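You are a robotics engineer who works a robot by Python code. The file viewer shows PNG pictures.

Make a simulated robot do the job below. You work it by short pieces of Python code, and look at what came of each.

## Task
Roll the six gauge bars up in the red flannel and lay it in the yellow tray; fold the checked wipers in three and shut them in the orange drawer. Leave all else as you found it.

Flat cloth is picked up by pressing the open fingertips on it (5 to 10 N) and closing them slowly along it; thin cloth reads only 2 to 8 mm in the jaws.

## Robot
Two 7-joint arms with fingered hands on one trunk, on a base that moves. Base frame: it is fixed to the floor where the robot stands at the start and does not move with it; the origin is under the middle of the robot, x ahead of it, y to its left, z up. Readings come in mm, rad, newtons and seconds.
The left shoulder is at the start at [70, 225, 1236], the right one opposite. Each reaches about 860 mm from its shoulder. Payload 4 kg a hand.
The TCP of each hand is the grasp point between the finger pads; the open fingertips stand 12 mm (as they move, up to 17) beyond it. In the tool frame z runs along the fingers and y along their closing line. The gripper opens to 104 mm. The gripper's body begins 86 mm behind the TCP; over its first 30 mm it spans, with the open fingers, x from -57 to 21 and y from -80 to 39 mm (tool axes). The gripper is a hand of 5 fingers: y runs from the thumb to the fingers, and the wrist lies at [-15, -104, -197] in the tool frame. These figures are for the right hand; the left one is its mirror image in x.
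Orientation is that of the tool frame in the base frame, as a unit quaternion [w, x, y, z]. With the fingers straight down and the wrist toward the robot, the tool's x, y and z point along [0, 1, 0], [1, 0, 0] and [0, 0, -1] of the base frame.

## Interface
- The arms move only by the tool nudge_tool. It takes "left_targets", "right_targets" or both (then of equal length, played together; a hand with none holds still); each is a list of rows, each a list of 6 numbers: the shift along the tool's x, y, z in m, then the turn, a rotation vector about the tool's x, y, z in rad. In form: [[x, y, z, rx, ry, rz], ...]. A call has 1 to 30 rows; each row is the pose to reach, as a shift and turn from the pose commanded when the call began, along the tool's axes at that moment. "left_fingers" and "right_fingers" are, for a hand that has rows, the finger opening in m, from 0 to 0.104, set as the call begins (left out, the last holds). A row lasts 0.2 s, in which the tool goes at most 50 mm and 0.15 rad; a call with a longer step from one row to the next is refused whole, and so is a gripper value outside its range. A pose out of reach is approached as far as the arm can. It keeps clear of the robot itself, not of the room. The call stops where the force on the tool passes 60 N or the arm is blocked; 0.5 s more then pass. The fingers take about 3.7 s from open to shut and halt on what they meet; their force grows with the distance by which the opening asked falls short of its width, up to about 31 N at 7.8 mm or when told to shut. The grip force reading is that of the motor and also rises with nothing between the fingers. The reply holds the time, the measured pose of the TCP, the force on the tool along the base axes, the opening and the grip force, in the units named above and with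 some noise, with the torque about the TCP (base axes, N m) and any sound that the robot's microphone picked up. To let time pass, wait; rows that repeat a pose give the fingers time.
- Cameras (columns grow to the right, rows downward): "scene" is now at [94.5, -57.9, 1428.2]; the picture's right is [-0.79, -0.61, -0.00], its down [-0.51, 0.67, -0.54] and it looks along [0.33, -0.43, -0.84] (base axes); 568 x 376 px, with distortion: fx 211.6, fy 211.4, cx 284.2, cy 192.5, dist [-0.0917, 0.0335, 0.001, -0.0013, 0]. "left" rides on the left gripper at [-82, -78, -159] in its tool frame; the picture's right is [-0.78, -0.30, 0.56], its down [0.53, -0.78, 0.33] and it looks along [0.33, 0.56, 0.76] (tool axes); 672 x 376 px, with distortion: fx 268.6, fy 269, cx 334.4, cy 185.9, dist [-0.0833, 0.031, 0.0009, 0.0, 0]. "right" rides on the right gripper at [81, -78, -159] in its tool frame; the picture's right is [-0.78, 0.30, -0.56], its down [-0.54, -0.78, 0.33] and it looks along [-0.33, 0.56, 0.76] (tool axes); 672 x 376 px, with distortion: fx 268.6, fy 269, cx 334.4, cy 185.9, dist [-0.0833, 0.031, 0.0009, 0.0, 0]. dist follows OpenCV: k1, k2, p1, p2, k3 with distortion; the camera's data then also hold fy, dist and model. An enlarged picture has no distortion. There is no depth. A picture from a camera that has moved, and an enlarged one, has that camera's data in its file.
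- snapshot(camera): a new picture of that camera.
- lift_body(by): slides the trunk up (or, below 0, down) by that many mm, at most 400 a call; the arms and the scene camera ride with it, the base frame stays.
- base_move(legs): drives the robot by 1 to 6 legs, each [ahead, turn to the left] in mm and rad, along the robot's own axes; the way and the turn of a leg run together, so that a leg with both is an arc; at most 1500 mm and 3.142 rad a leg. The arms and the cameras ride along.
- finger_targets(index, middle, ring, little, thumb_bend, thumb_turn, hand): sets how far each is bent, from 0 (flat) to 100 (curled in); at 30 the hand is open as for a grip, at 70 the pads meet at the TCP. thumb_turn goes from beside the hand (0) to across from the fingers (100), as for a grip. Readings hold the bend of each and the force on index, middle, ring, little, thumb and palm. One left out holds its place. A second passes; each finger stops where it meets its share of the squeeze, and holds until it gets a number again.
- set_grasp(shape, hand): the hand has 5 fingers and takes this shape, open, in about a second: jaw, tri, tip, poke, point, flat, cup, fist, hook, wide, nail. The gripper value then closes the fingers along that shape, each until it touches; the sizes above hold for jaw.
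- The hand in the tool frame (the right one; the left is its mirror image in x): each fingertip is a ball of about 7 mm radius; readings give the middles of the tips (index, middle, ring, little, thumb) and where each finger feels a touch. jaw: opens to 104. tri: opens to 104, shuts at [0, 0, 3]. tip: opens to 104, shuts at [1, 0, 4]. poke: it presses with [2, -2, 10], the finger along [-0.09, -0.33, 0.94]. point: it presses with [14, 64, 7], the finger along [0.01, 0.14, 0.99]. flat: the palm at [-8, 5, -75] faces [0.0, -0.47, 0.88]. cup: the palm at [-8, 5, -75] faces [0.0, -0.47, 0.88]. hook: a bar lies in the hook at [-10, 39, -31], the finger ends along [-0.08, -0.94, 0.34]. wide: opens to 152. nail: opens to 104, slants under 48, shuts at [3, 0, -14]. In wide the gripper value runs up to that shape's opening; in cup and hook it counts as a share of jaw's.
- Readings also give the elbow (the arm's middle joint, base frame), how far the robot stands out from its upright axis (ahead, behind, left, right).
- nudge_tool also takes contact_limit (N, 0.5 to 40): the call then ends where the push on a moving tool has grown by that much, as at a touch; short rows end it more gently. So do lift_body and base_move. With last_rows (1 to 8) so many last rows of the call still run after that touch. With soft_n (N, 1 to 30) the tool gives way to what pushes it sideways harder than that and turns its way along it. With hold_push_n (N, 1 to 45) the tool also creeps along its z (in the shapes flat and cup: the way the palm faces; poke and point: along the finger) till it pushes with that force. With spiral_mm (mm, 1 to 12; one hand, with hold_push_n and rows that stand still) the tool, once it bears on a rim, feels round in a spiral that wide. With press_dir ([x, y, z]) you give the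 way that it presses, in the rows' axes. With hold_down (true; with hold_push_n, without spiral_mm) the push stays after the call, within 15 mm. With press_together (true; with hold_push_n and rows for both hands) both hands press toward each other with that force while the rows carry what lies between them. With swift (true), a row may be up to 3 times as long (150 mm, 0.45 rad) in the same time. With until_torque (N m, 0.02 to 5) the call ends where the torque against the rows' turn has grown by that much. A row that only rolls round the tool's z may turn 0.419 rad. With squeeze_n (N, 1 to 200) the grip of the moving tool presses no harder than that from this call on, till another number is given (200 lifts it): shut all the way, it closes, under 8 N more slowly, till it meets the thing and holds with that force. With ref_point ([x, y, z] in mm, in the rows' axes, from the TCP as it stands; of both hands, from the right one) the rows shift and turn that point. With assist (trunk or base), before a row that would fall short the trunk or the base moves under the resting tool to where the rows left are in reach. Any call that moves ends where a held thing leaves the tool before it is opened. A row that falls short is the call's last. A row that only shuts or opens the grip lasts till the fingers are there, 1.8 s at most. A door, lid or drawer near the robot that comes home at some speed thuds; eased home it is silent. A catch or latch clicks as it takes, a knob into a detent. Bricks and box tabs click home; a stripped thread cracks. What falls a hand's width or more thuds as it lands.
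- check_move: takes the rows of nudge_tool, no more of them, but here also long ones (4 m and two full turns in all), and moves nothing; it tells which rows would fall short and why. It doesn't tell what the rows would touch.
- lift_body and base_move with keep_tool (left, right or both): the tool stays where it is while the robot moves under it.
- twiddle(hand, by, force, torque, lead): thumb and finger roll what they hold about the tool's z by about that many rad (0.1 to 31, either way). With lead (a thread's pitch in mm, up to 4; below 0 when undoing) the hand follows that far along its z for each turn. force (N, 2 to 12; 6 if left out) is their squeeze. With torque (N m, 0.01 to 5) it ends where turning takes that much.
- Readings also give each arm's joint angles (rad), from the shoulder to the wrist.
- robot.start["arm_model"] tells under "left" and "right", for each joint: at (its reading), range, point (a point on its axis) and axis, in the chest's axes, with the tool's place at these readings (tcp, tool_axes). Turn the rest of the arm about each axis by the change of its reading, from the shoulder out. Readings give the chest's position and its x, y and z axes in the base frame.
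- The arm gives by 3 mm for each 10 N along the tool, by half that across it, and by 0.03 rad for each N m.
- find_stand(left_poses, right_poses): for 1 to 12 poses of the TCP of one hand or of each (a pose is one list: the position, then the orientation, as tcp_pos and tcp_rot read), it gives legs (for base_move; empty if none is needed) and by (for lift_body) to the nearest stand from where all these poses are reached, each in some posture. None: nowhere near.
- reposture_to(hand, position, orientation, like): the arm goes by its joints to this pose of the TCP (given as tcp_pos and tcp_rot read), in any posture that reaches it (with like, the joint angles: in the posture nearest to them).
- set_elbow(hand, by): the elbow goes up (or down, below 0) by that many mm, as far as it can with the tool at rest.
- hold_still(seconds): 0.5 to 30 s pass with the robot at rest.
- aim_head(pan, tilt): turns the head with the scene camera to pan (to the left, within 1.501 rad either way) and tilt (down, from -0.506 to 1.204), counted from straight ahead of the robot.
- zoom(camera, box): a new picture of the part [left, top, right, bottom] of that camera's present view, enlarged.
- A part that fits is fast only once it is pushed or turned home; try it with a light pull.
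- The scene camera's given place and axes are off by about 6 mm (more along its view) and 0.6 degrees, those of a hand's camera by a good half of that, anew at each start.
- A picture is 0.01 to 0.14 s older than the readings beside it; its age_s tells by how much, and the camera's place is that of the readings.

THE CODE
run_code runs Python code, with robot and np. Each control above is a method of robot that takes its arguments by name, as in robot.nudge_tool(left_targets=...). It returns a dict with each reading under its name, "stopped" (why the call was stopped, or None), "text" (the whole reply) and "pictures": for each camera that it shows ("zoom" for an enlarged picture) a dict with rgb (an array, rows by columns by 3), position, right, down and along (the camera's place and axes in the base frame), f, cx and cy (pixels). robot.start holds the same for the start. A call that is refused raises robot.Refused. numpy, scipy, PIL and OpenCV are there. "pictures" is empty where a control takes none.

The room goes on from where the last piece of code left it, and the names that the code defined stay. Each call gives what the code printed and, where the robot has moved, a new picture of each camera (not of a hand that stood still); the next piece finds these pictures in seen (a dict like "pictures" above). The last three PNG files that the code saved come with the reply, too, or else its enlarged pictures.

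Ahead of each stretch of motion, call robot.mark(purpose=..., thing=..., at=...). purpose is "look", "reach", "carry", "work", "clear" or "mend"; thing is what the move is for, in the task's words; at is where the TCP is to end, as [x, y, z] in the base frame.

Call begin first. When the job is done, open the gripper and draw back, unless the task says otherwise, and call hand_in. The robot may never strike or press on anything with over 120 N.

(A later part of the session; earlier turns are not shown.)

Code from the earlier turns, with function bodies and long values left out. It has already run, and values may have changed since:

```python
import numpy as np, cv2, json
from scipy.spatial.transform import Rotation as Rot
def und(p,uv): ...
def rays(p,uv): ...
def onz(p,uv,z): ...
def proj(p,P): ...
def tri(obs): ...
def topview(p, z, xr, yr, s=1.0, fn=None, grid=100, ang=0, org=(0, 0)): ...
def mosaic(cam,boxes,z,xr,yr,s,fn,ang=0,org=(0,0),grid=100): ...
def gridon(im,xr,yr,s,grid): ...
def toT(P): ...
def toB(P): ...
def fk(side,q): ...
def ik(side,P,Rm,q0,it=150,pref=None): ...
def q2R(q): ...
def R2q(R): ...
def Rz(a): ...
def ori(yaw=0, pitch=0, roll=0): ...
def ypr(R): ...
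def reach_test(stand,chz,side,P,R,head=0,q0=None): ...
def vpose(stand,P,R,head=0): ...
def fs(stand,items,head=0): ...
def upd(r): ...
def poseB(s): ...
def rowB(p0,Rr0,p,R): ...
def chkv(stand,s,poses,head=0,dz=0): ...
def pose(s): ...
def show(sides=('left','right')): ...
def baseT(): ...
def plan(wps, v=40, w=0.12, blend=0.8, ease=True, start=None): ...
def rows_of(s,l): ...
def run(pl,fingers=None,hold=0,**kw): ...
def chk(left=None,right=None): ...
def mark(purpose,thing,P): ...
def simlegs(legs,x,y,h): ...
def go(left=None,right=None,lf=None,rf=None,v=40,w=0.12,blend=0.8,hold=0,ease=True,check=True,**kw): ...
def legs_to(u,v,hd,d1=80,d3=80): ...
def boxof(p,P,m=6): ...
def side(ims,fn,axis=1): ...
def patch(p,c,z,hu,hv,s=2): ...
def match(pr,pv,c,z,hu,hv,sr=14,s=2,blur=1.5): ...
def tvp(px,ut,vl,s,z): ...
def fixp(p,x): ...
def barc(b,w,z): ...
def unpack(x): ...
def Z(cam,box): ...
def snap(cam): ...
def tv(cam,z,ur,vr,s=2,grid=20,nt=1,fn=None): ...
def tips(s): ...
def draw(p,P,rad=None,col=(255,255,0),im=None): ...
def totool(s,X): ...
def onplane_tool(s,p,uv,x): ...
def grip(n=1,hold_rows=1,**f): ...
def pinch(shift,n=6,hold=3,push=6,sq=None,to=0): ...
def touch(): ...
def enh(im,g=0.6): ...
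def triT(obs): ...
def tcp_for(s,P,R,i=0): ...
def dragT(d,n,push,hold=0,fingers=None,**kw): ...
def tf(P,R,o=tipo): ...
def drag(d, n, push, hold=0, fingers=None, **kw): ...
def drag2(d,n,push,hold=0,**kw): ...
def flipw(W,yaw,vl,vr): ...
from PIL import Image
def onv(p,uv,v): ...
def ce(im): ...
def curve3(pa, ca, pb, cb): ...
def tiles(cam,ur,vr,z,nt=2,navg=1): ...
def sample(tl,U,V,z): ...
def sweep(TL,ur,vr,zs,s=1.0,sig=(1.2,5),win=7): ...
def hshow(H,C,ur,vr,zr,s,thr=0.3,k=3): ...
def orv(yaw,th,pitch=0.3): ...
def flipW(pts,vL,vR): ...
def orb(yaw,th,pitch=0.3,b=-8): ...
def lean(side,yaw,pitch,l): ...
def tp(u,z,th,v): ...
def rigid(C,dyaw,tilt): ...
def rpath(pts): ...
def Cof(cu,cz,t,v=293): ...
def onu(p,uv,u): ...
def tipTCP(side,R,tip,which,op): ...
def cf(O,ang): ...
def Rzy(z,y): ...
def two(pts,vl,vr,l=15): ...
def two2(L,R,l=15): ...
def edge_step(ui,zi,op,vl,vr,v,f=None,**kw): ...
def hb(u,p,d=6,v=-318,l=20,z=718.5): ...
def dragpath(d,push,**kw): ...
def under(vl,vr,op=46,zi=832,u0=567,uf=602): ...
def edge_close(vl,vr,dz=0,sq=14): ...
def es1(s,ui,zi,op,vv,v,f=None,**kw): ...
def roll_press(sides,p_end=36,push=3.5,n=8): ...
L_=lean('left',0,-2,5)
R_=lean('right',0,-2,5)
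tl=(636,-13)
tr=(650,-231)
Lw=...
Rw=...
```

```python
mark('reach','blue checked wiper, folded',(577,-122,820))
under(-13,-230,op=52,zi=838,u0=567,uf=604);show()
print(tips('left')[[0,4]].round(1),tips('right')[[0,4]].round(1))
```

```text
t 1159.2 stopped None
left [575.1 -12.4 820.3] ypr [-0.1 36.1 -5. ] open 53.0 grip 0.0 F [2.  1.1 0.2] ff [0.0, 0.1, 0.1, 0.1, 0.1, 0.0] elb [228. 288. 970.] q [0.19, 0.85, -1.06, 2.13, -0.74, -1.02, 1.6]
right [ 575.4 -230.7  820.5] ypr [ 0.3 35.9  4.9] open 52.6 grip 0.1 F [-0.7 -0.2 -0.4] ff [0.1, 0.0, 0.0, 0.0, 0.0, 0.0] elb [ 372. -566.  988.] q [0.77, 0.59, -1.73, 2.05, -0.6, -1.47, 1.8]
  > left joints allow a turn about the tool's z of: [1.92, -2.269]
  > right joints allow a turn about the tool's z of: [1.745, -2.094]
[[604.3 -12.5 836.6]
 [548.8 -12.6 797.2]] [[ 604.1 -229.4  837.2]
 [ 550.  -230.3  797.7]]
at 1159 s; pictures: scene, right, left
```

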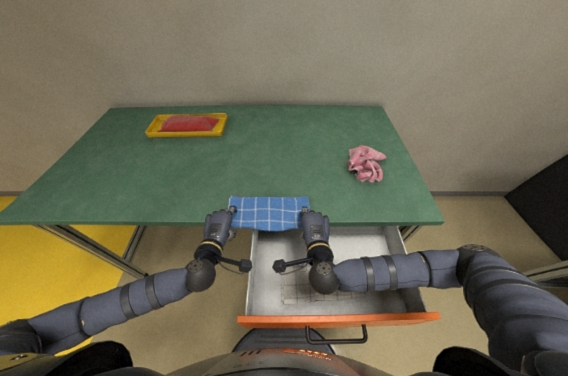

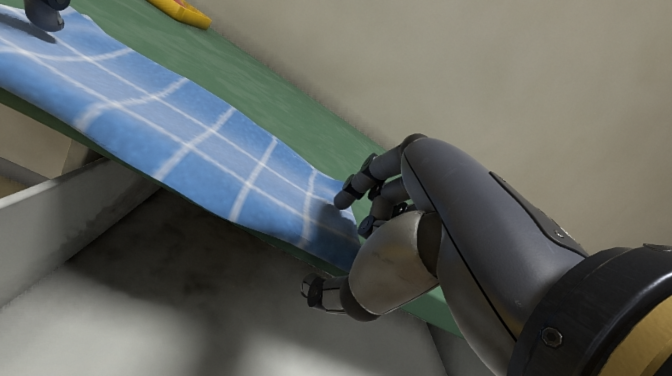

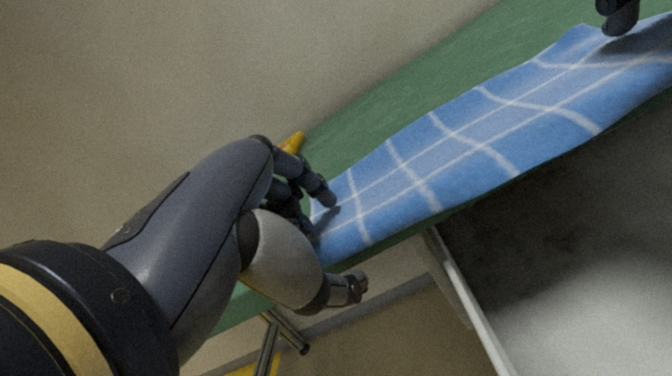

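```python
edge_step(585,837,28,-13,-230,3,hold=1);print(tips('left')[[0,4]].round(1).tolist(),tips('right')[[0,4]].round(1).tolist())
edge_step(564,835,4,-13,-230,4,f=0,hold=4,squeeze_n=12);show()
print(tips('left')[[0,4]].round(1),tips('right')[[0,4]].round(1))
side([Z('left',(260,140,420,320))['rgb'],Z('right',(252,140,412,320))['rgb']],'a.png',0)
```

```text
[[572.6, -15.0, 831.0], [557.6, -14.5, 820.1]] [[584.7, -230.4, 836.4], [550.3, -229.8, 813.3]]
t 1162.9 stopped None
left [555.2 -12.3 832.3] ypr [ 0.5 35.5 -5.1] open 6.6 grip 12.0 F [ 2.2  0.1 -0.4] ff [0.0, 0.0, 0.1, 0.0, 0.0, 0.1] elb [219. 294. 974.] q [0.16, 0.87, -1.06, 2.22, -0.74, -1.07, 1.58]
right [ 554.4 -229.6  831.8] ypr [-0.3 36.2  5.3] open 0.0 grip 12.2 F [-1.3  1.  -0.6] ff [0.0, 0.0, 0.0, 0.0, 0.0, 0.1] elb [ 366. -567.  982.] q [0.74, 0.6, -1.73, 2.12, -0.64, -1.54, 1.77]
  > left joints allow a turn about the tool's z of: [1.92, -2.094]
  > right joints allow a turn about the tool's z of: [1.745, -2.094]
[[560.5 -14.5 833.9]
 [548.  -11.9 824.8]] [[ 563.5 -228.3  832.1]
 [ 552.  -230.3  824.2]]
at 1163 s; pictures: scene, right, left, a.png
```

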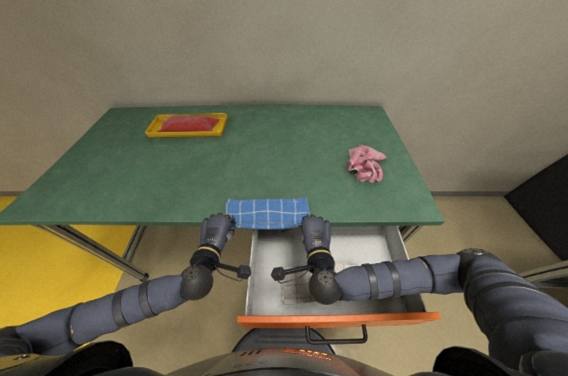

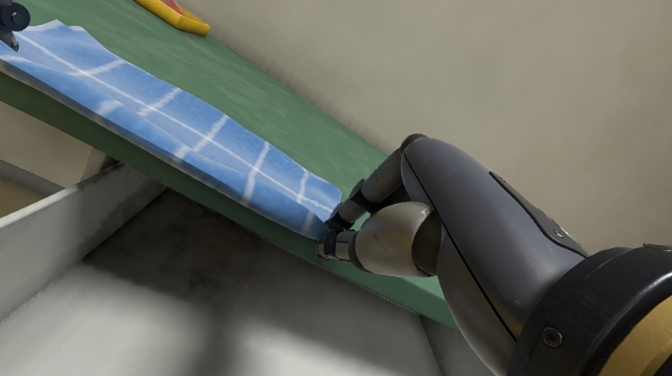

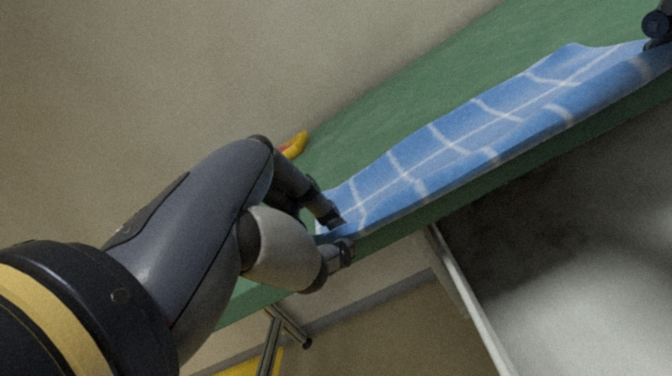

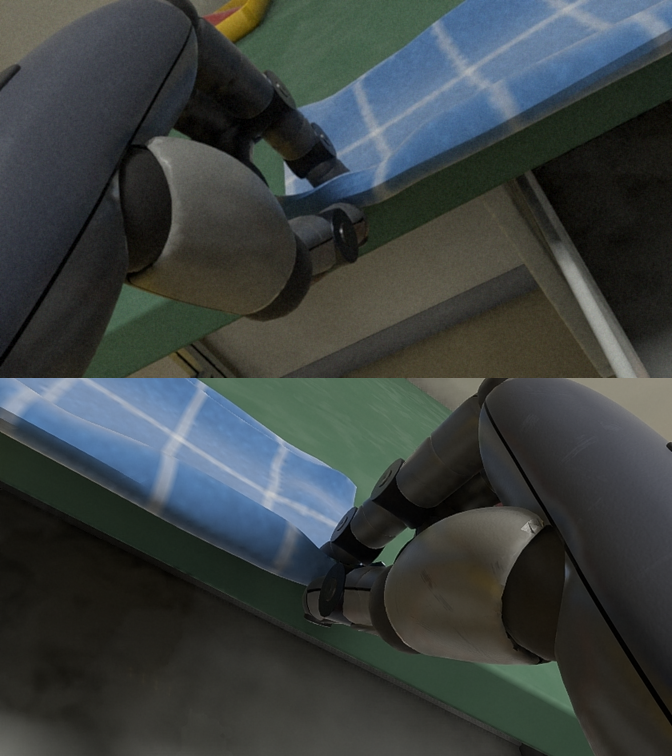

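```python
mark('carry','blue checked wiper, folded',(424,-300,712))
go(**two([(565,35,34),(605,100,28)],-12.5,-229.5,l=5),v=16,hold=0);show()
z=Z('scene',(200,150,340,250));Image.fromarray(z['rgb']).save('b.png')
tv('scene',675,(320,560),(-560,-80),s=2,grid=20,fn='a.png')
```

```text
t 1165.0 stopped None
left [604.2 -12.5 927.5] ypr [-0.2 28.3 -4.6] open 5.9 grip 12.1 F [1.9 1.2 1.1] ff [0.1, 0.0, 0.0, 0.0, 0.1, 0.1] elb [ 287.  296. 1003.] q [0.48, 0.88, -0.94, 2.34, -0.12, -1.24, 1.26]
right [ 605.1 -229.5  927.5] ypr [ 0.  28.   4.9] open 0.0 grip 12.0 F [-1.2  0.6 -0.2] ff [0.0, 0.0, 0.0, 0.0, 0.0, 0.1] elb [ 409. -572. 1037.] q [0.97, 0.61, -1.5, 2.24, -0.12, -1.55, 1.56]
  > left joints allow a turn about the tool's z of: [5.236, -1.396]
  > right joints allow a turn about the tool's z of: [1.047, -1.745]
at 1165 s; pictures: scene, right, left, b.png, a.png
```

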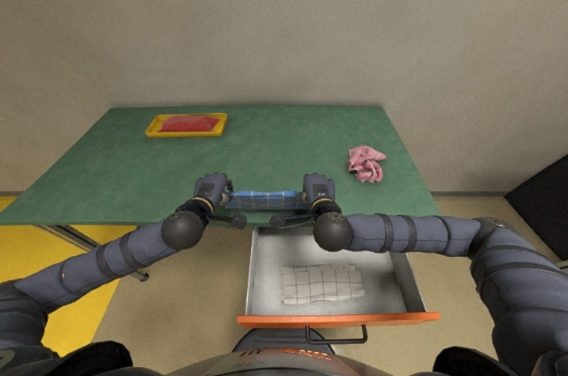

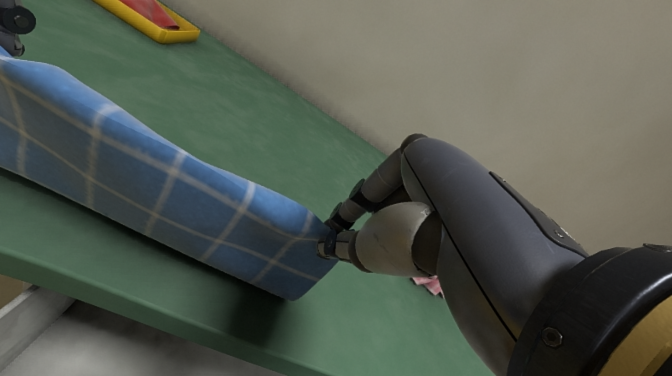

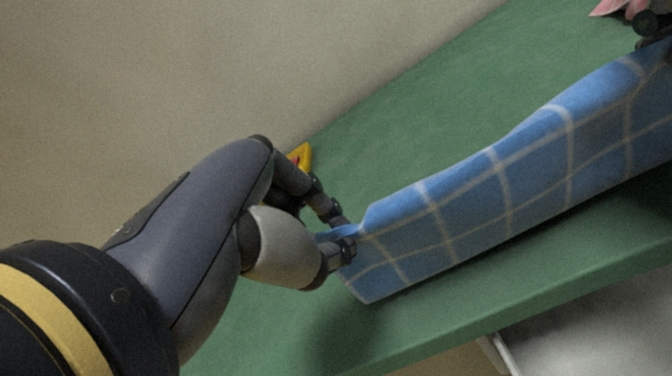

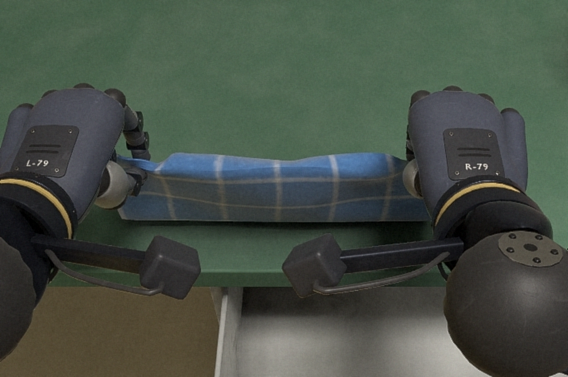

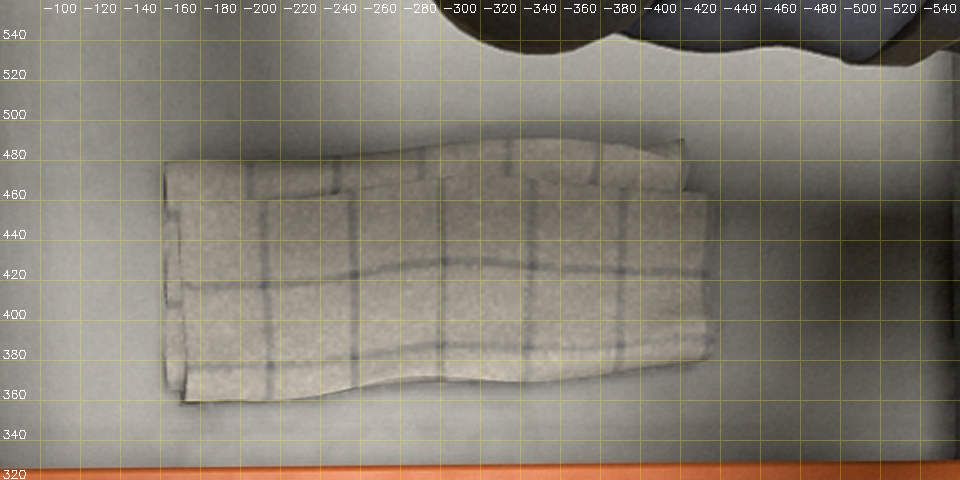

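```python
vl,vr=-190,-407
Lp=[(607,-60,106,28),(605,vl+25,104,28),(590,vl,85,28),(555,vl,42,28),(512,vl,0,25),(500,vl,-28,20)]
Rp=[(u,v-217,h,p) for u,v,h,p in Lp]
go(**two2(Lp,Rp,l=5),v=24,hold=2);show()
z=Z('scene',(250,200,400,320));Image.fromarray(z['rgb']).save('b.png')
```

```text
t 1168.9 stopped None
left [ 498.7 -190.7  799. ] ypr [-0.1 19.7 -5.2] open 5.9 grip 12.2 F [2.  1.4 0.4] ff [0.0, 0.0, 0.0, 0.0, 0.0, 0.0] elb [286. 145. 898.] q [0.35, 0.35, -1.35, 2.07, -0.54, -1.51, 1.37]
right [ 498.9 -407.1  798.3] ypr [-0.1 20.   5. ] open 0.0 grip 12.2 F [-0.2  1.2  0.8] ff [0.0, 0.0, 0.0, 0.0, 0.1, 0.0] elb [ 252. -702. 1089.] q [0.63, 1.23, -1.64, 2.3, -0.5, -1.07, 1.88]
  > left joints allow a turn about the tool's z of: [2.094, -1.047]
  > right joints allow a turn about the tool's z of: [1.571, -1.396]
at 1169 s; pictures: scene, right, left, b.png
```

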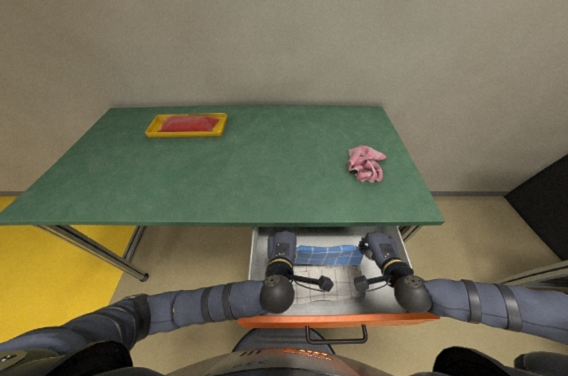

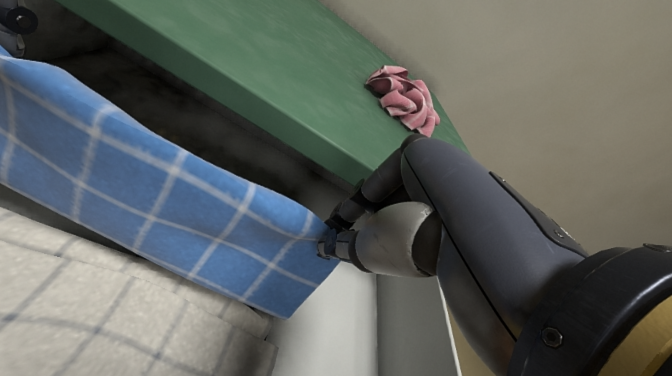

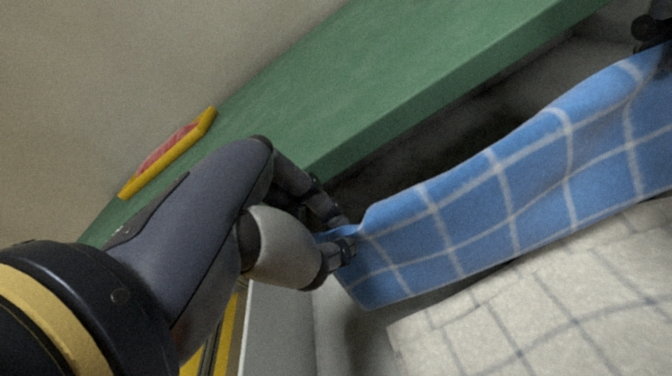

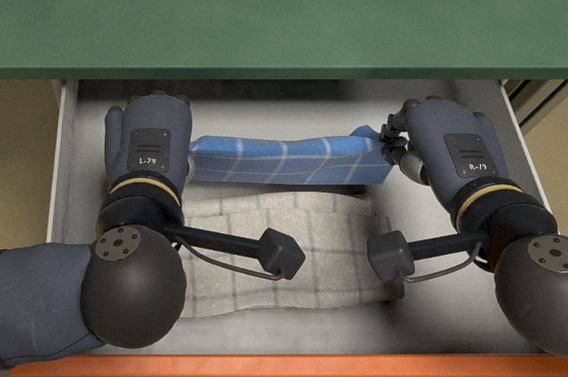

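```python
pr=snap('right');pl=snap('left')
print(triT([(z,(383,184)),(pr,(290,318))]))
print(triT([(z,(372,198)),(pr,(271,322))]))
print(triT([(z,(405,296)),(pr,(271,322))]))
```

```text
(array([ 529. , -469.1,  596.8]), array([1.6, 1.6]))
(array([ 497.5, -435.5,  635.3]), array([0.8, 0.8]))
(array([ 298.5, -289.1, 1077.2]), array([0.7, 0.7]))
at 1171 s; pictures: none, as the robot has not moved
```

```python
for zz in (670,685,700,715):
    print(zz,toT(onz(pr,np.array([[290,318.]]),zz)[0]).round(),toT(onz(z,np.array([[383,184.]]),zz)[0]).round(),toT(onz(pl,np.array([[362,310.]]),zz)[0]).round(),'white',toT(onz(pr,np.array([[271,322.]]),zz)[0]).round(),toT(onz(z,np.array([[372,198.]]),zz)[0]).round(),toT(onz(pl,np.array([[387,327.]]),zz)[0]).round())
print(toT(pr['position']),toT(z['position']),toT(pl['position']))
```

```text
670 [ 493. -441.  670.] [ 502. -441.  670.] [ 508. -141.  670.] white [ 482. -423.  670.] [ 486. -424.  670.] [ 481. -164.  670.]
685 [ 485. -435.  685.] [ 497. -435.  685.] [ 500. -148.  685.] white [ 475. -418.  685.] [ 480. -419.  685.] [ 474. -169.  685.]
700 [ 478. -429.  700.] [ 491. -430.  700.] [ 492. -155.  700.] white [ 468. -413.  700.] [ 475. -414.  700.] [ 468. -175.  700.]
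715 [ 470. -423.  715.] [ 486. -424.  715.] [ 484. -162.  715.] white [ 461. -408.  715.] [ 470. -409.  715.] [ 461. -181.  715.]
[ 366.69 -338.64  925.28] [ 232.33 -172.89 1398.68] [ 365.7  -259.3   929.28]
at 1171 s; pictures: none, as the robot has not moved
```

```python
vl,vr=-192,-409
pts=[(492,783,18),(464,768,12),(434,745,5),(411,721,-2),(399,708,-5)]
go(**two([(u,zz-827,p) for u,zz,p in pts],vl,vr,l=5),v=14,hold=1);show()
z=Z('scene',(250,220,400,330));Image.fromarray(z['rgb']).save('b.png')
```

```text
t 1173.7 stopped None
left [ 399.4 -191.4  707.8] ypr [-0.1 -5.  -5.1] open 5.5 grip 12.1 F [ 1.3 -0.9 -0.1] ff [0.1, 0.0, 0.1, 0.0, 0.0, 0.1] elb [246. 144. 885.] q [0.21, 0.34, -1.33, 2.0, -0.24, -1.52, 1.38]
right [ 399.4 -408.6  708.3] ypr [-0.2 -4.8  5.2] open 0.0 grip 12.2 F [-0.7  0.3 -0.7] ff [0.0, 0.0, 0.0, 0.1, 0.1, 0.0] elb [ 254. -698. 1077.] q [0.6, 1.19, -1.75, 2.23, -0.16, -0.98, 1.78]
  > left joints allow a turn about the tool's z of: [1.745, -1.047]
  > right joints allow a turn about the tool's z of: [1.745, -1.222]
at 1174 s; pictures: scene, right, left, b.png
```

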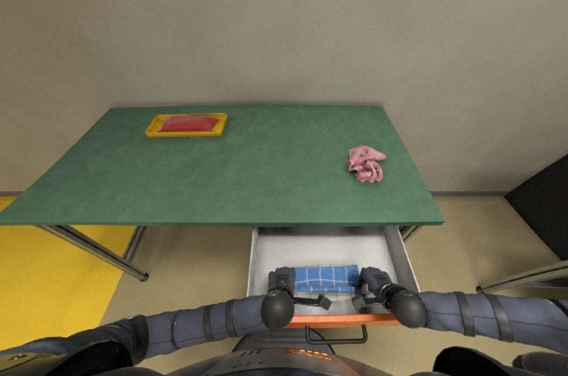

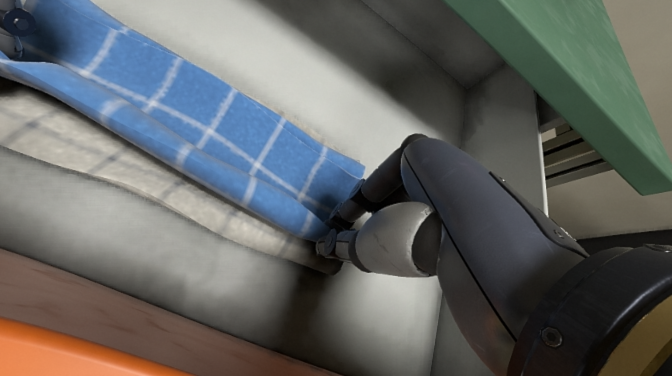

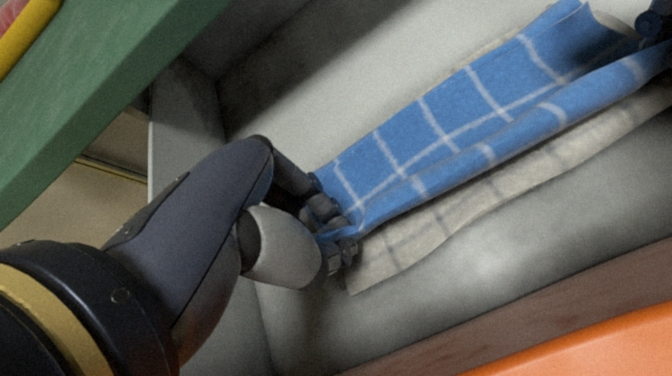

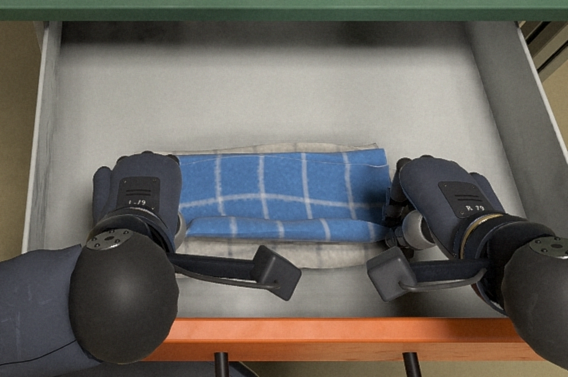

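```python
mark('clear','blue checked wiper, folded',(480,-300,850))
go(**two([(397,705-827,-6)],vl,vr,l=5),lf=28,rf=28,v=2,hold=3,ease=False,squeeze_n=200)
go(**two([(397,706-827,-6)],-152,-450,l=5),v=12,hold=0)
go(**two([(430,770-827,0)],-150,-452,l=5),v=22,hold=0);show()
z=Z('scene',(250,220,400,330));Image.fromarray(z['rgb']).save('b.png')
z=Z('scene',(335,135,400,190));Image.fromarray(z['rgb']).save('c.png')
```

```text
t 1177.8 stopped None
left [ 430.2 -149.9  770.7] ypr [ 0.1 -0.  -5.1] open 29.2 grip 0.0 F [ 1.5 -0.3  0.6] ff [0.0, 0.0, 0.0, 0.0, 0.1, 0.0] elb [262. 180. 903.] q [0.27, 0.46, -1.27, 2.22, -0.21, -1.6, 1.32]
right [ 429.6 -452.5  770.5] ypr [-0.1  0.3  4.9] open 28.5 grip 0.1 F [-0.7 -0.4 -1.9] ff [0.0, 0.0, 0.1, 0.0, 0.0, 0.1] elb [ 220. -722. 1137.] q [0.66, 1.41, -1.66, 2.34, -0.12, -0.87, 1.71]
  > left joints allow a turn about the tool's z of: [5.411, -0.873]
  > right joints allow a turn about the tool's z of: [1.745, -0.524]
at 1178 s; pictures: scene, right, left, b.png, c.png
```

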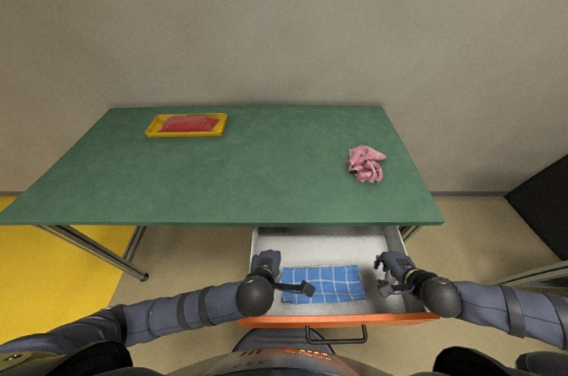

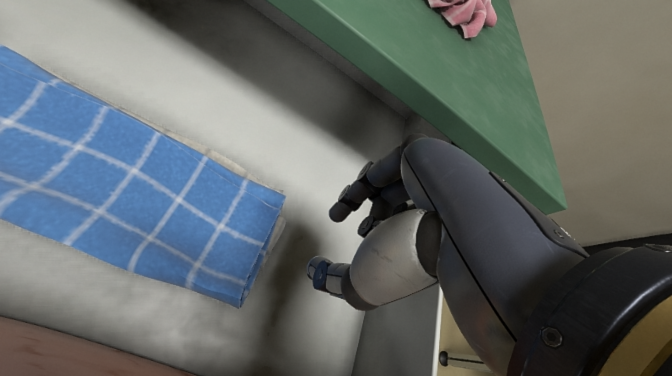

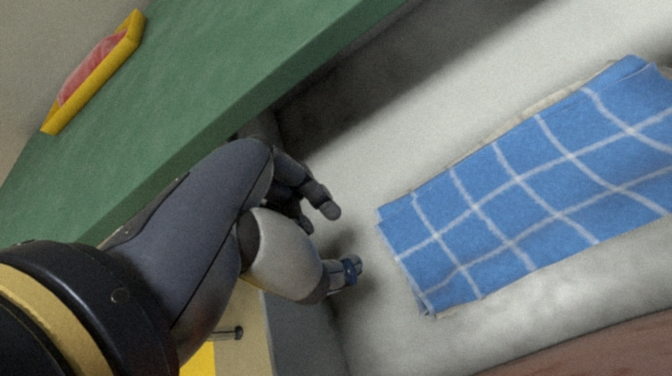

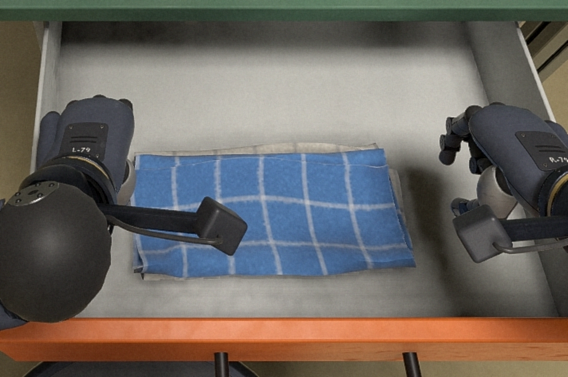

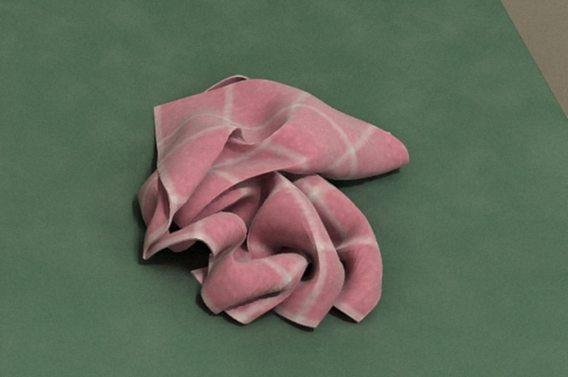

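```python
mark('reach','pink checked wiper',(790,-600,930))
Lw=[((490,-130,850),lean('left',0,5,5)),((560,-100,895),lean('left',0,8,5)),((620,-80,910),lean('left',0,10,5))]
Rw=[((495,-460,850),lean('right',0,3,5)),((620,-520,915),lean('right',0,0,5)),((790,-600,930),lean('right',0,-5,5))]
go(left=Lw,right=Rw,v=40,hold=1);show()
pr=snap('right');print(toT(pr['position']))
```

```text
t 1180.9 stopped None
left [620.  -80.3 909.3] ypr [-0.2  9.8 -4.9] open 29.2 grip 0.1 F [ 2.   0.5 -0.5] ff [0.0, 0.1, 0.0, 0.0, 0.1, 0.1] elb [357. 211. 969.] q [0.64, 0.55, -0.9, 2.14, 0.22, -1.53, 1.05]
right [ 789.6 -600.7  928.8] ypr [-0.3 -5.2  5.3] open 28.5 grip 0.1 F [-0.9 -0.3 -0.7] ff [0.0, 0.0, 0.1, 0.0, 0.0, 0.1] elb [ 393. -643. 1145.] q [1.32, 0.9, -1.31, 1.0, 1.43, -0.98, 0.13]
  > left joints allow a turn about the tool's z of: [4.189, -0.698]
  > right joints allow a turn about the tool's z of: [1.571, -0.698]
[ 723.78 -532.99 1100.52]
at 1181 s; pictures: scene, right, left
```

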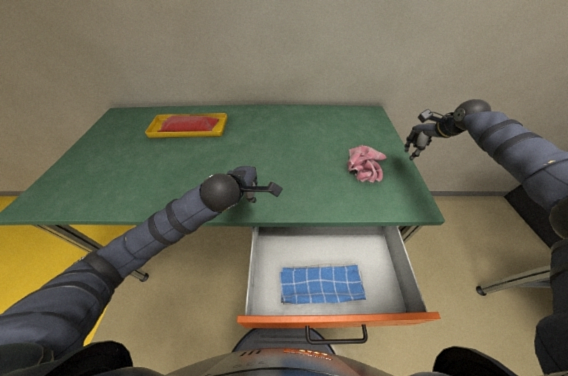

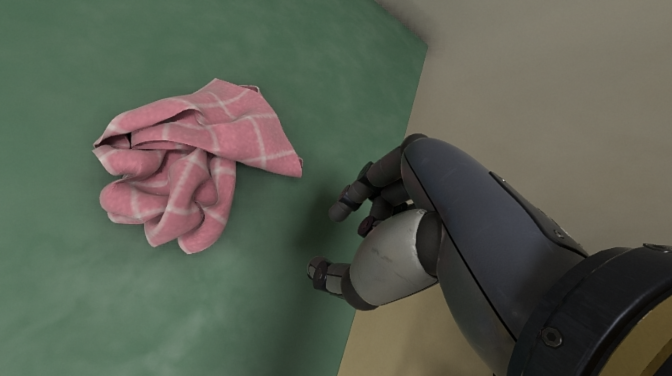

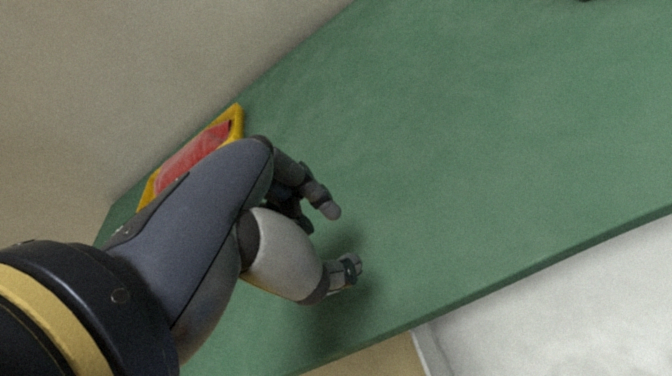

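```python
tv('right',845,(700,980),(-630,-380),s=4,grid=20,nt=3,fn='a.png')
zs=Z('scene',(342,140,392,186))
Image.fromarray(zs['rgb']).resize((zs['rgb'].shape[1]*2,zs['rgb'].shape[0]*2),Image.LANCZOS).save('b.png')
z1=Z('right',(80,70,320,265))
Image.fromarray(z1['rgb']).resize((z1['rgb'].shape[1]*2,z1['rgb'].shape[0]*2),Image.LANCZOS).save('c.png')
print(zs['rgb'].shape,z1['rgb'].shape)
```

```text
(377, 568, 3) (378, 672, 3)
at 1181 s; pictures: a.png, b.png, c.png
```

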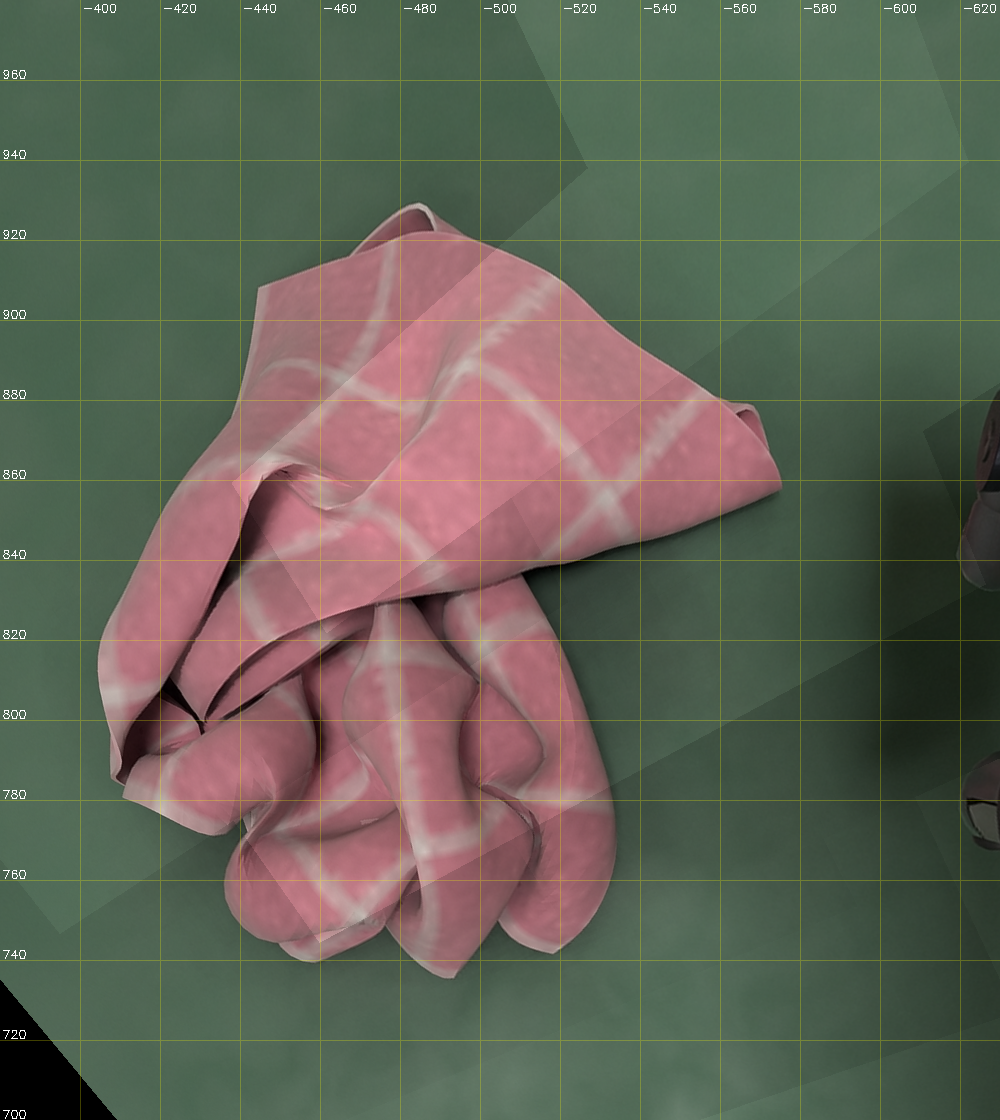

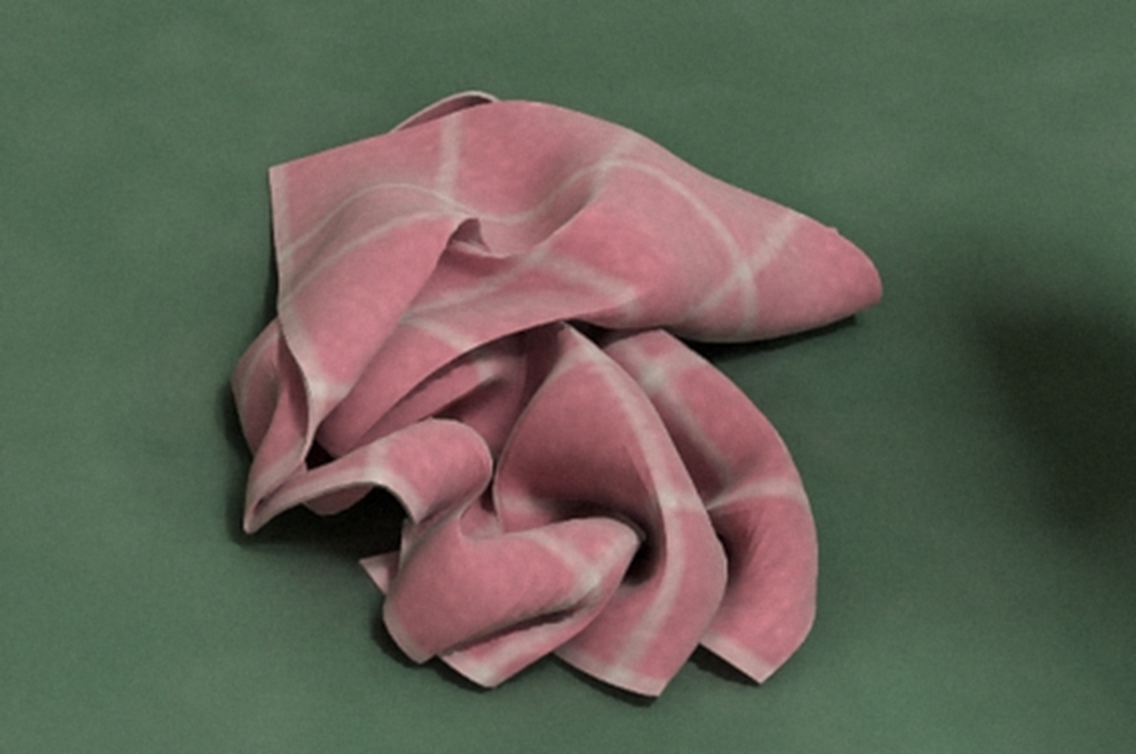

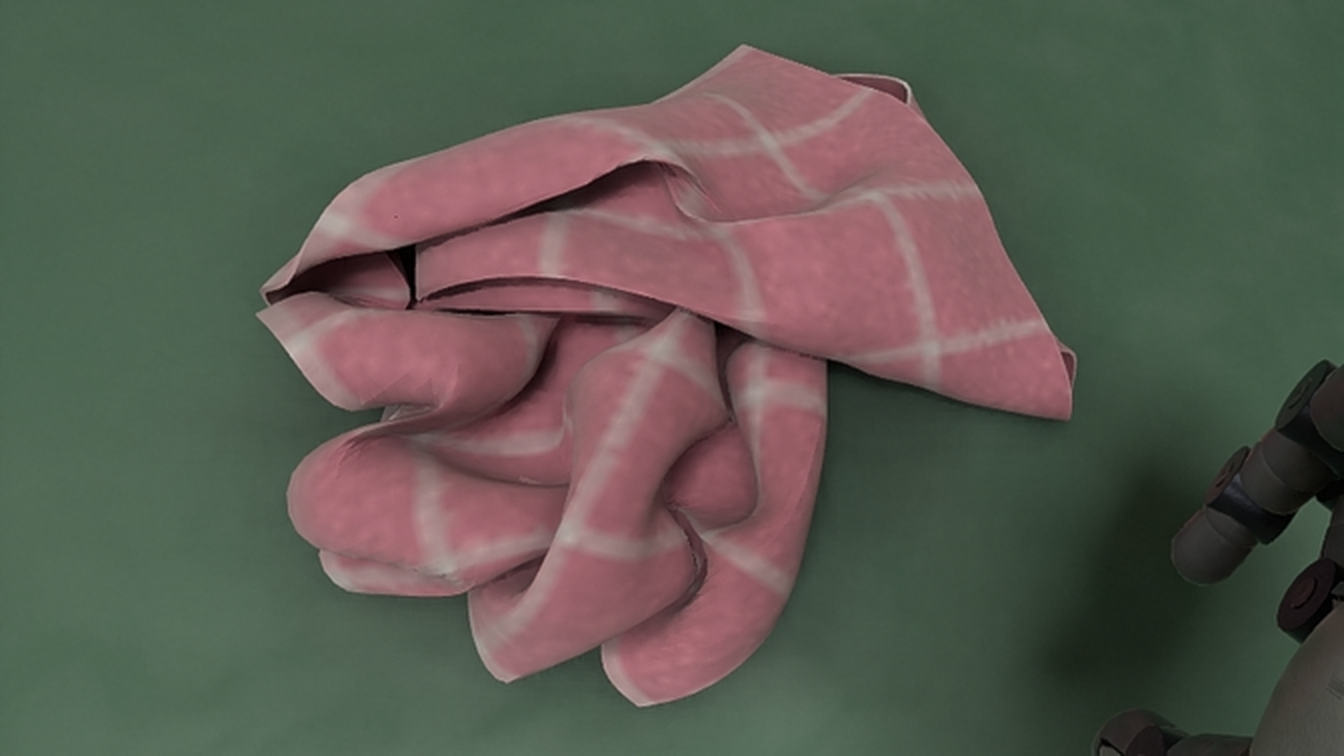

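```python
prs={'A':((270,167),(743,45)),'hemR1':((452,112),(866,92)),'cross11':((443,195),(768,143)),'hemR2':((632,138),(978,188)),'cross21':((603,166),(880,195)),'hemR3':((795,212),(1045,322)),'cross31':((742,272),(928,350)),'tipR':((882,298),(1068,418)),'apex':((465,220),(660,160)),'hemL3':((318,392),(335,215)),'tipL':((247,531),(262,300)),'loop':((480,93),(905,82)),'near2':((658,695),(508,682)),'near3':((763,683),(640,706))}
for k,(a,b) in prs.items():
    print(k,triT([(zs,(a[0]/2,a[1]/2)),(z1,(b[0]/2,b[1]/2))]))
print(toT(onz(zs,np.array([[180,281.]]),824)[0]))
z2=Z('right',(170,70,260,130));Image.fromarray(z2['rgb']).save('a.png')
z3=Z('scene',(345,142,370,162));Image.fromarray(z3['rgb']).save('b.png')
```

```text
A (array([ 919.1, -439.8,  826.3]), array([2.2, 2.2]))
hemR1 (array([ 912.9, -479.5,  849.1]), array([1.7, 1.7]))
cross11 (array([ 878.6, -468.9,  851.4]), array([2., 2.]))
hemR2 (array([ 902.5, -521. ,  851.4]), array([3.3, 3.3]))
cross21 (array([ 873.2, -502. ,  866.1]), array([2.7, 2.7]))
hemR3 (array([ 879.5, -557.3,  846.3]), array([2.6, 2.6]))
cross31 (array([ 847.6, -532.7,  854.3]), array([2.3, 2.3]))
tipR (array([ 862.9, -578.9,  832.7]), array([2.7, 2.7]))
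apex (array([ 844.4, -459.9,  873.6]), array([2.7, 2.7]))
hemL3 (array([ 799. , -418.5,  862.3]), array([3.9, 3.9]))
tipL (array([ 783.8, -406.4,  832. ]), array([4.1, 4.1]))
loop (array([ 920.7, -487.3,  850.8]), array([3.2, 3.2]))
near2 (array([ 735. , -492.5,  827.2]), array([2.2, 2.2]))
near3 (array([ 741.8, -519.1,  824. ]), array([2.3, 2.3]))
[ 777.03 -436.15  824.  ]
at 1181 s; pictures: a.png, b.png
```

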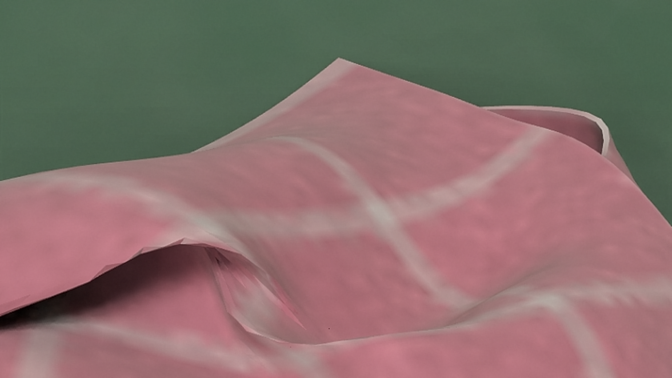

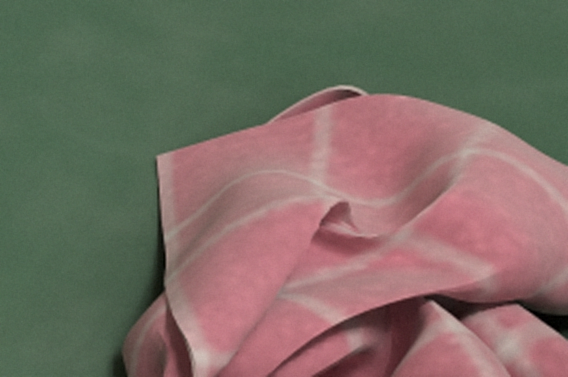

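```python
for yaw,p,l in [(-40,-3,10),(-45,-3,15),(-50,-3,20),(-30,-3,10),(-60,-3,20)]:
    R_=lean('right',yaw,p,l);P=tipTCP('right',R_,(905,-450,829),'index',34)
    th=P+R_@np.array([0,-24.5,3.6])
    print(yaw,p,l,P.round(),'thumb',th.round(),'knuckles',(P+R_@np.array([-20,30,-35])).round(),(P+R_@np.array([-50,25,-40])).round())
    chk(right=[(P+[0,0,60],R_),(P,R_)])
```

```text
-40 -3 10 [ 886. -435.  834.] thumb [ 868. -419.  832.] knuckles [ 894. -475.  863.] [ 870. -495.  863.]
chk: every row is in reach
-45 -3 15 [ 887. -433.  834.] thumb [ 870. -415.  832.] knuckles [ 889. -476.  861.] [ 864. -494.  858.]
chk: every row is in reach
-50 -3 20 [ 888. -432.  834.] thumb [ 874. -413.  832.] knuckles [ 885. -476.  858.] [ 859. -491.  853.]
chk: every row is in reach
-30 -3 10 [ 884. -438.  834.] thumb [ 863. -426.  832.] knuckles [ 898. -477.  863.] [ 879. -500.  863.]
chk: every row is in reach
-60 -3 20 [ 892. -430.  834.] thumb [ 881. -408.  832.] knuckles [ 881. -472.  858.] [ 852. -482.  853.]
chk: every row is in reach
at 1181 s; pictures: scene
```

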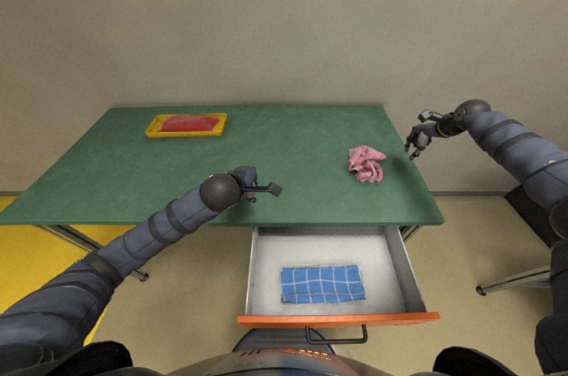

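```python
R_=lean('right',-55,-3,10);P=tipTCP('right',R_,(905,-450,829),'index',34)
mark('reach','pink checked wiper, corner',P)
go(right=[(P+[-25,-30,95],lean('right',-35,-3,8)),(P+[0,0,50],R_)],rf=34,v=35,w=0.12,hold=1);show(['right'])
print(tips('right')[[0,4]].round(1))
z2=Z('right',(230,150,450,330));Image.fromarray(z2['rgb']).save('a.png')
```

```text
t 1183.3 stopped None
right [ 891.  -431.7  883.3] ypr [-54.9  -2.8  10.2] open 33.1 grip 0.0 F [-0.8  1.  -0.5] ff [0.0, 0.0, 0.1, 0.0, 0.0, 0.1] elb [ 496. -449. 1128.] q [1.36, 0.22, -1.45, 0.5, 0.84, -1.13, 1.48]
  > right joints allow a turn about the tool's z of: [0.0, -1.047]
[[ 905.1 -450.7  878.5]
 [ 876.4 -410.9  881.6]]
at 1183 s; pictures: scene, right, a.png
```

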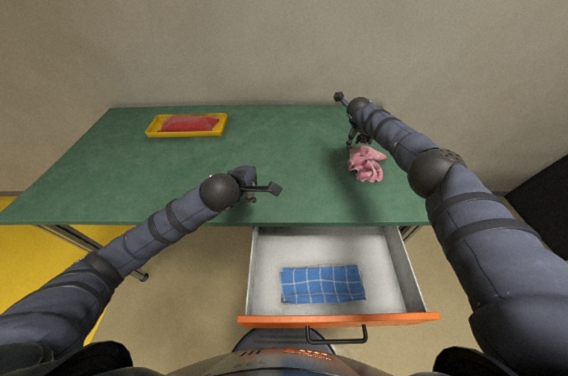

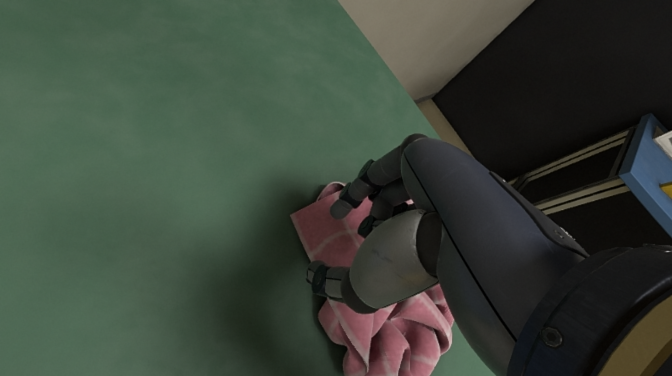

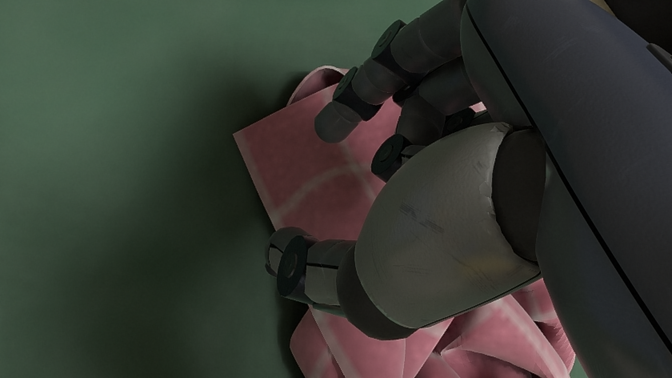

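```python
print(triT([(zs,(135,83.5)),(z1,(371.5,22.5)),(z2,(233,134))]))
print(triT([(z1,(371.5,22.5)),(z2,(233,134))]))
print(triT([(zs,(135,83.5)),(z2,(233,134))]))
print('cross11',triT([(z1,(384,71.5)),(z2,(352,167))]))
print('hemL1',triT([(zs,(140,127)),(z2,(278,216))]))
```

```text
(array([ 924.3, -438. ,  820.5]), array([4.9, 1.8, 3.6]))
(array([ 925.9, -435.5,  819. ]), array([0.9, 0.9]))
(array([ 925.5, -439.9,  817.1]), array([4., 4.]))
cross11 (array([ 884.5, -465.5,  844.4]), array([0.5, 0.5]))
hemL1 (array([ 882.9, -434.1,  824.9]), array([2.5, 2.5]))
at 1183 s; pictures: none, as the robot has not moved
```

```python
from scipy.interpolate import PchipInterpolator
def dragrot(s,pts,push=4.5,step=11,hold=0,dl=0):
    # pts: (u,v,yaw) of the index tip; presses down while dragging
    p,R=pose(s);c=tips(s)[0];y0=ypr(R)[0]
    Q=np.array([[c[0],c[1],y0]]+[list(q) for q in pts],float)
    d=np.r_[0,np.cumsum(np.maximum(np.linalg.norm(np.diff(Q[:,:2],axis=0),axis=1),1.5*abs(np.diff(Q[:,2]))))]
    n=min(30-hold,int(np.ceil(d[-1]/step))+2);t=np.arange(1,n+1)/n
    e=min(0.3,2.5/n);vel=np.minimum(1,np.minimum((t-0.5/n)/e,(1-t+0.5/n)/e));sv=np.cumsum(vel)/vel.sum()*d[-1]
    X=PchipInterpolator(d,Q,axis=0)(sv);rows=[]
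    for u,v,y in X:
        Y=Rz(np.radians(y-y0));P=np.array([u,v,c[2]])+Y@(p-c)
        rows.append([float(x) for x in np.r_[R.T@(P-p)/1000,Rot.from_matrix(R.T@Y@R).as_rotvec()]])
    rows+= [rows[-1]]*hold
    t=robot.check_move(**{s+'_targets':rows})['text']
    if 'fall short' in t: raise RuntimeError('NOT MOVED '+t)
    pd=R.T@np.array([0,0,-1.])
    return upd(robot.nudge_tool(**{s+'_targets':rows},hold_push_n=push,press_dir=[float(x) for x in pd]))
P=tipTCP('right',R_,(905,-452,832),'index',34)
go(right=[(P,R_)],v=16,hold=0)
drag2({'right':(0,0,0)},4,4.5);show(['right']);print(tips('right')[[0,4]].round(1))
z2=Z('right',(230,150,450,330));Image.fromarray(z2['rgb']).save('a.png')
```

```text
t 1185.5 stopped None
right [ 889.5 -432.1  834.5] ypr [-55.1  -2.8   9.9] open 33.1 grip 0.0 F [ 0.2 -0.1  2.8] ff [0.0, 0.0, 0.1, 0.0, 0.0, 0.0] elb [ 496. -397. 1109.] q [1.3, 0.06, -1.42, 0.17, 0.84, -0.96, 1.37]
  > right hand out of reach, approached as far as the arm can: row 2 (row 2: the arm is stretched; short by 0.0 mm and 0.0 rad)
  > right joints allow a turn about the tool's z of: [0.0, -0.873]
[[ 903.6 -451.2  829.7]
 [ 875.  -411.3  832.8]]
at 1186 s; pictures: scene, right, a.png
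```

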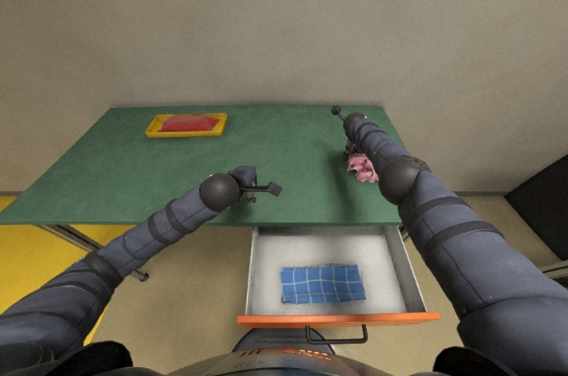

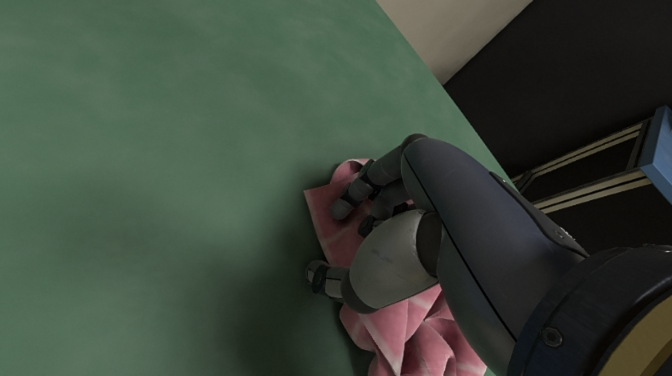

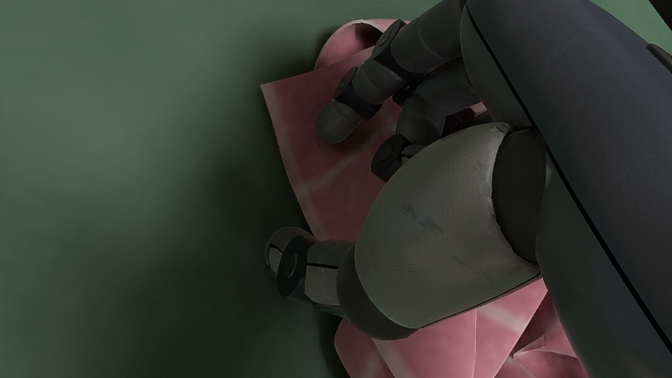

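```python
mark('work','pink checked wiper, draw out corner',(745,-215,833))
dragrot('right',[(888,-390,-50),(850,-315,-40),(765,-225,-25)],push=4.5,step=11);show(['right']);print(tips('right')[[0,4]].round(1))
tv('scene',835,(640,980),(-620,-140),s=2.2,grid=20,nt=2,fn='a.png')
```

```text
t 1191.5 stopped None
right [ 743.7 -215.9  834. ] ypr [-25.1  -2.4   9.9] open 33.5 grip 0.0 F [-0.1 -0.4  4.3] ff [0.0, 0.0, 0.0, 0.0, 0.0, 0.0] elb [ 473. -479. 1073.] q [1.18, 0.31, -1.5, 1.37, 0.6, -1.3, 1.69]
  > right joints allow a turn about the tool's z of: [1.222, -1.047]
[[ 763.7 -225.1  829. ]
 [ 720.7 -205.1  832.1]]
at 1192 s; pictures: scene, right, a.png
```

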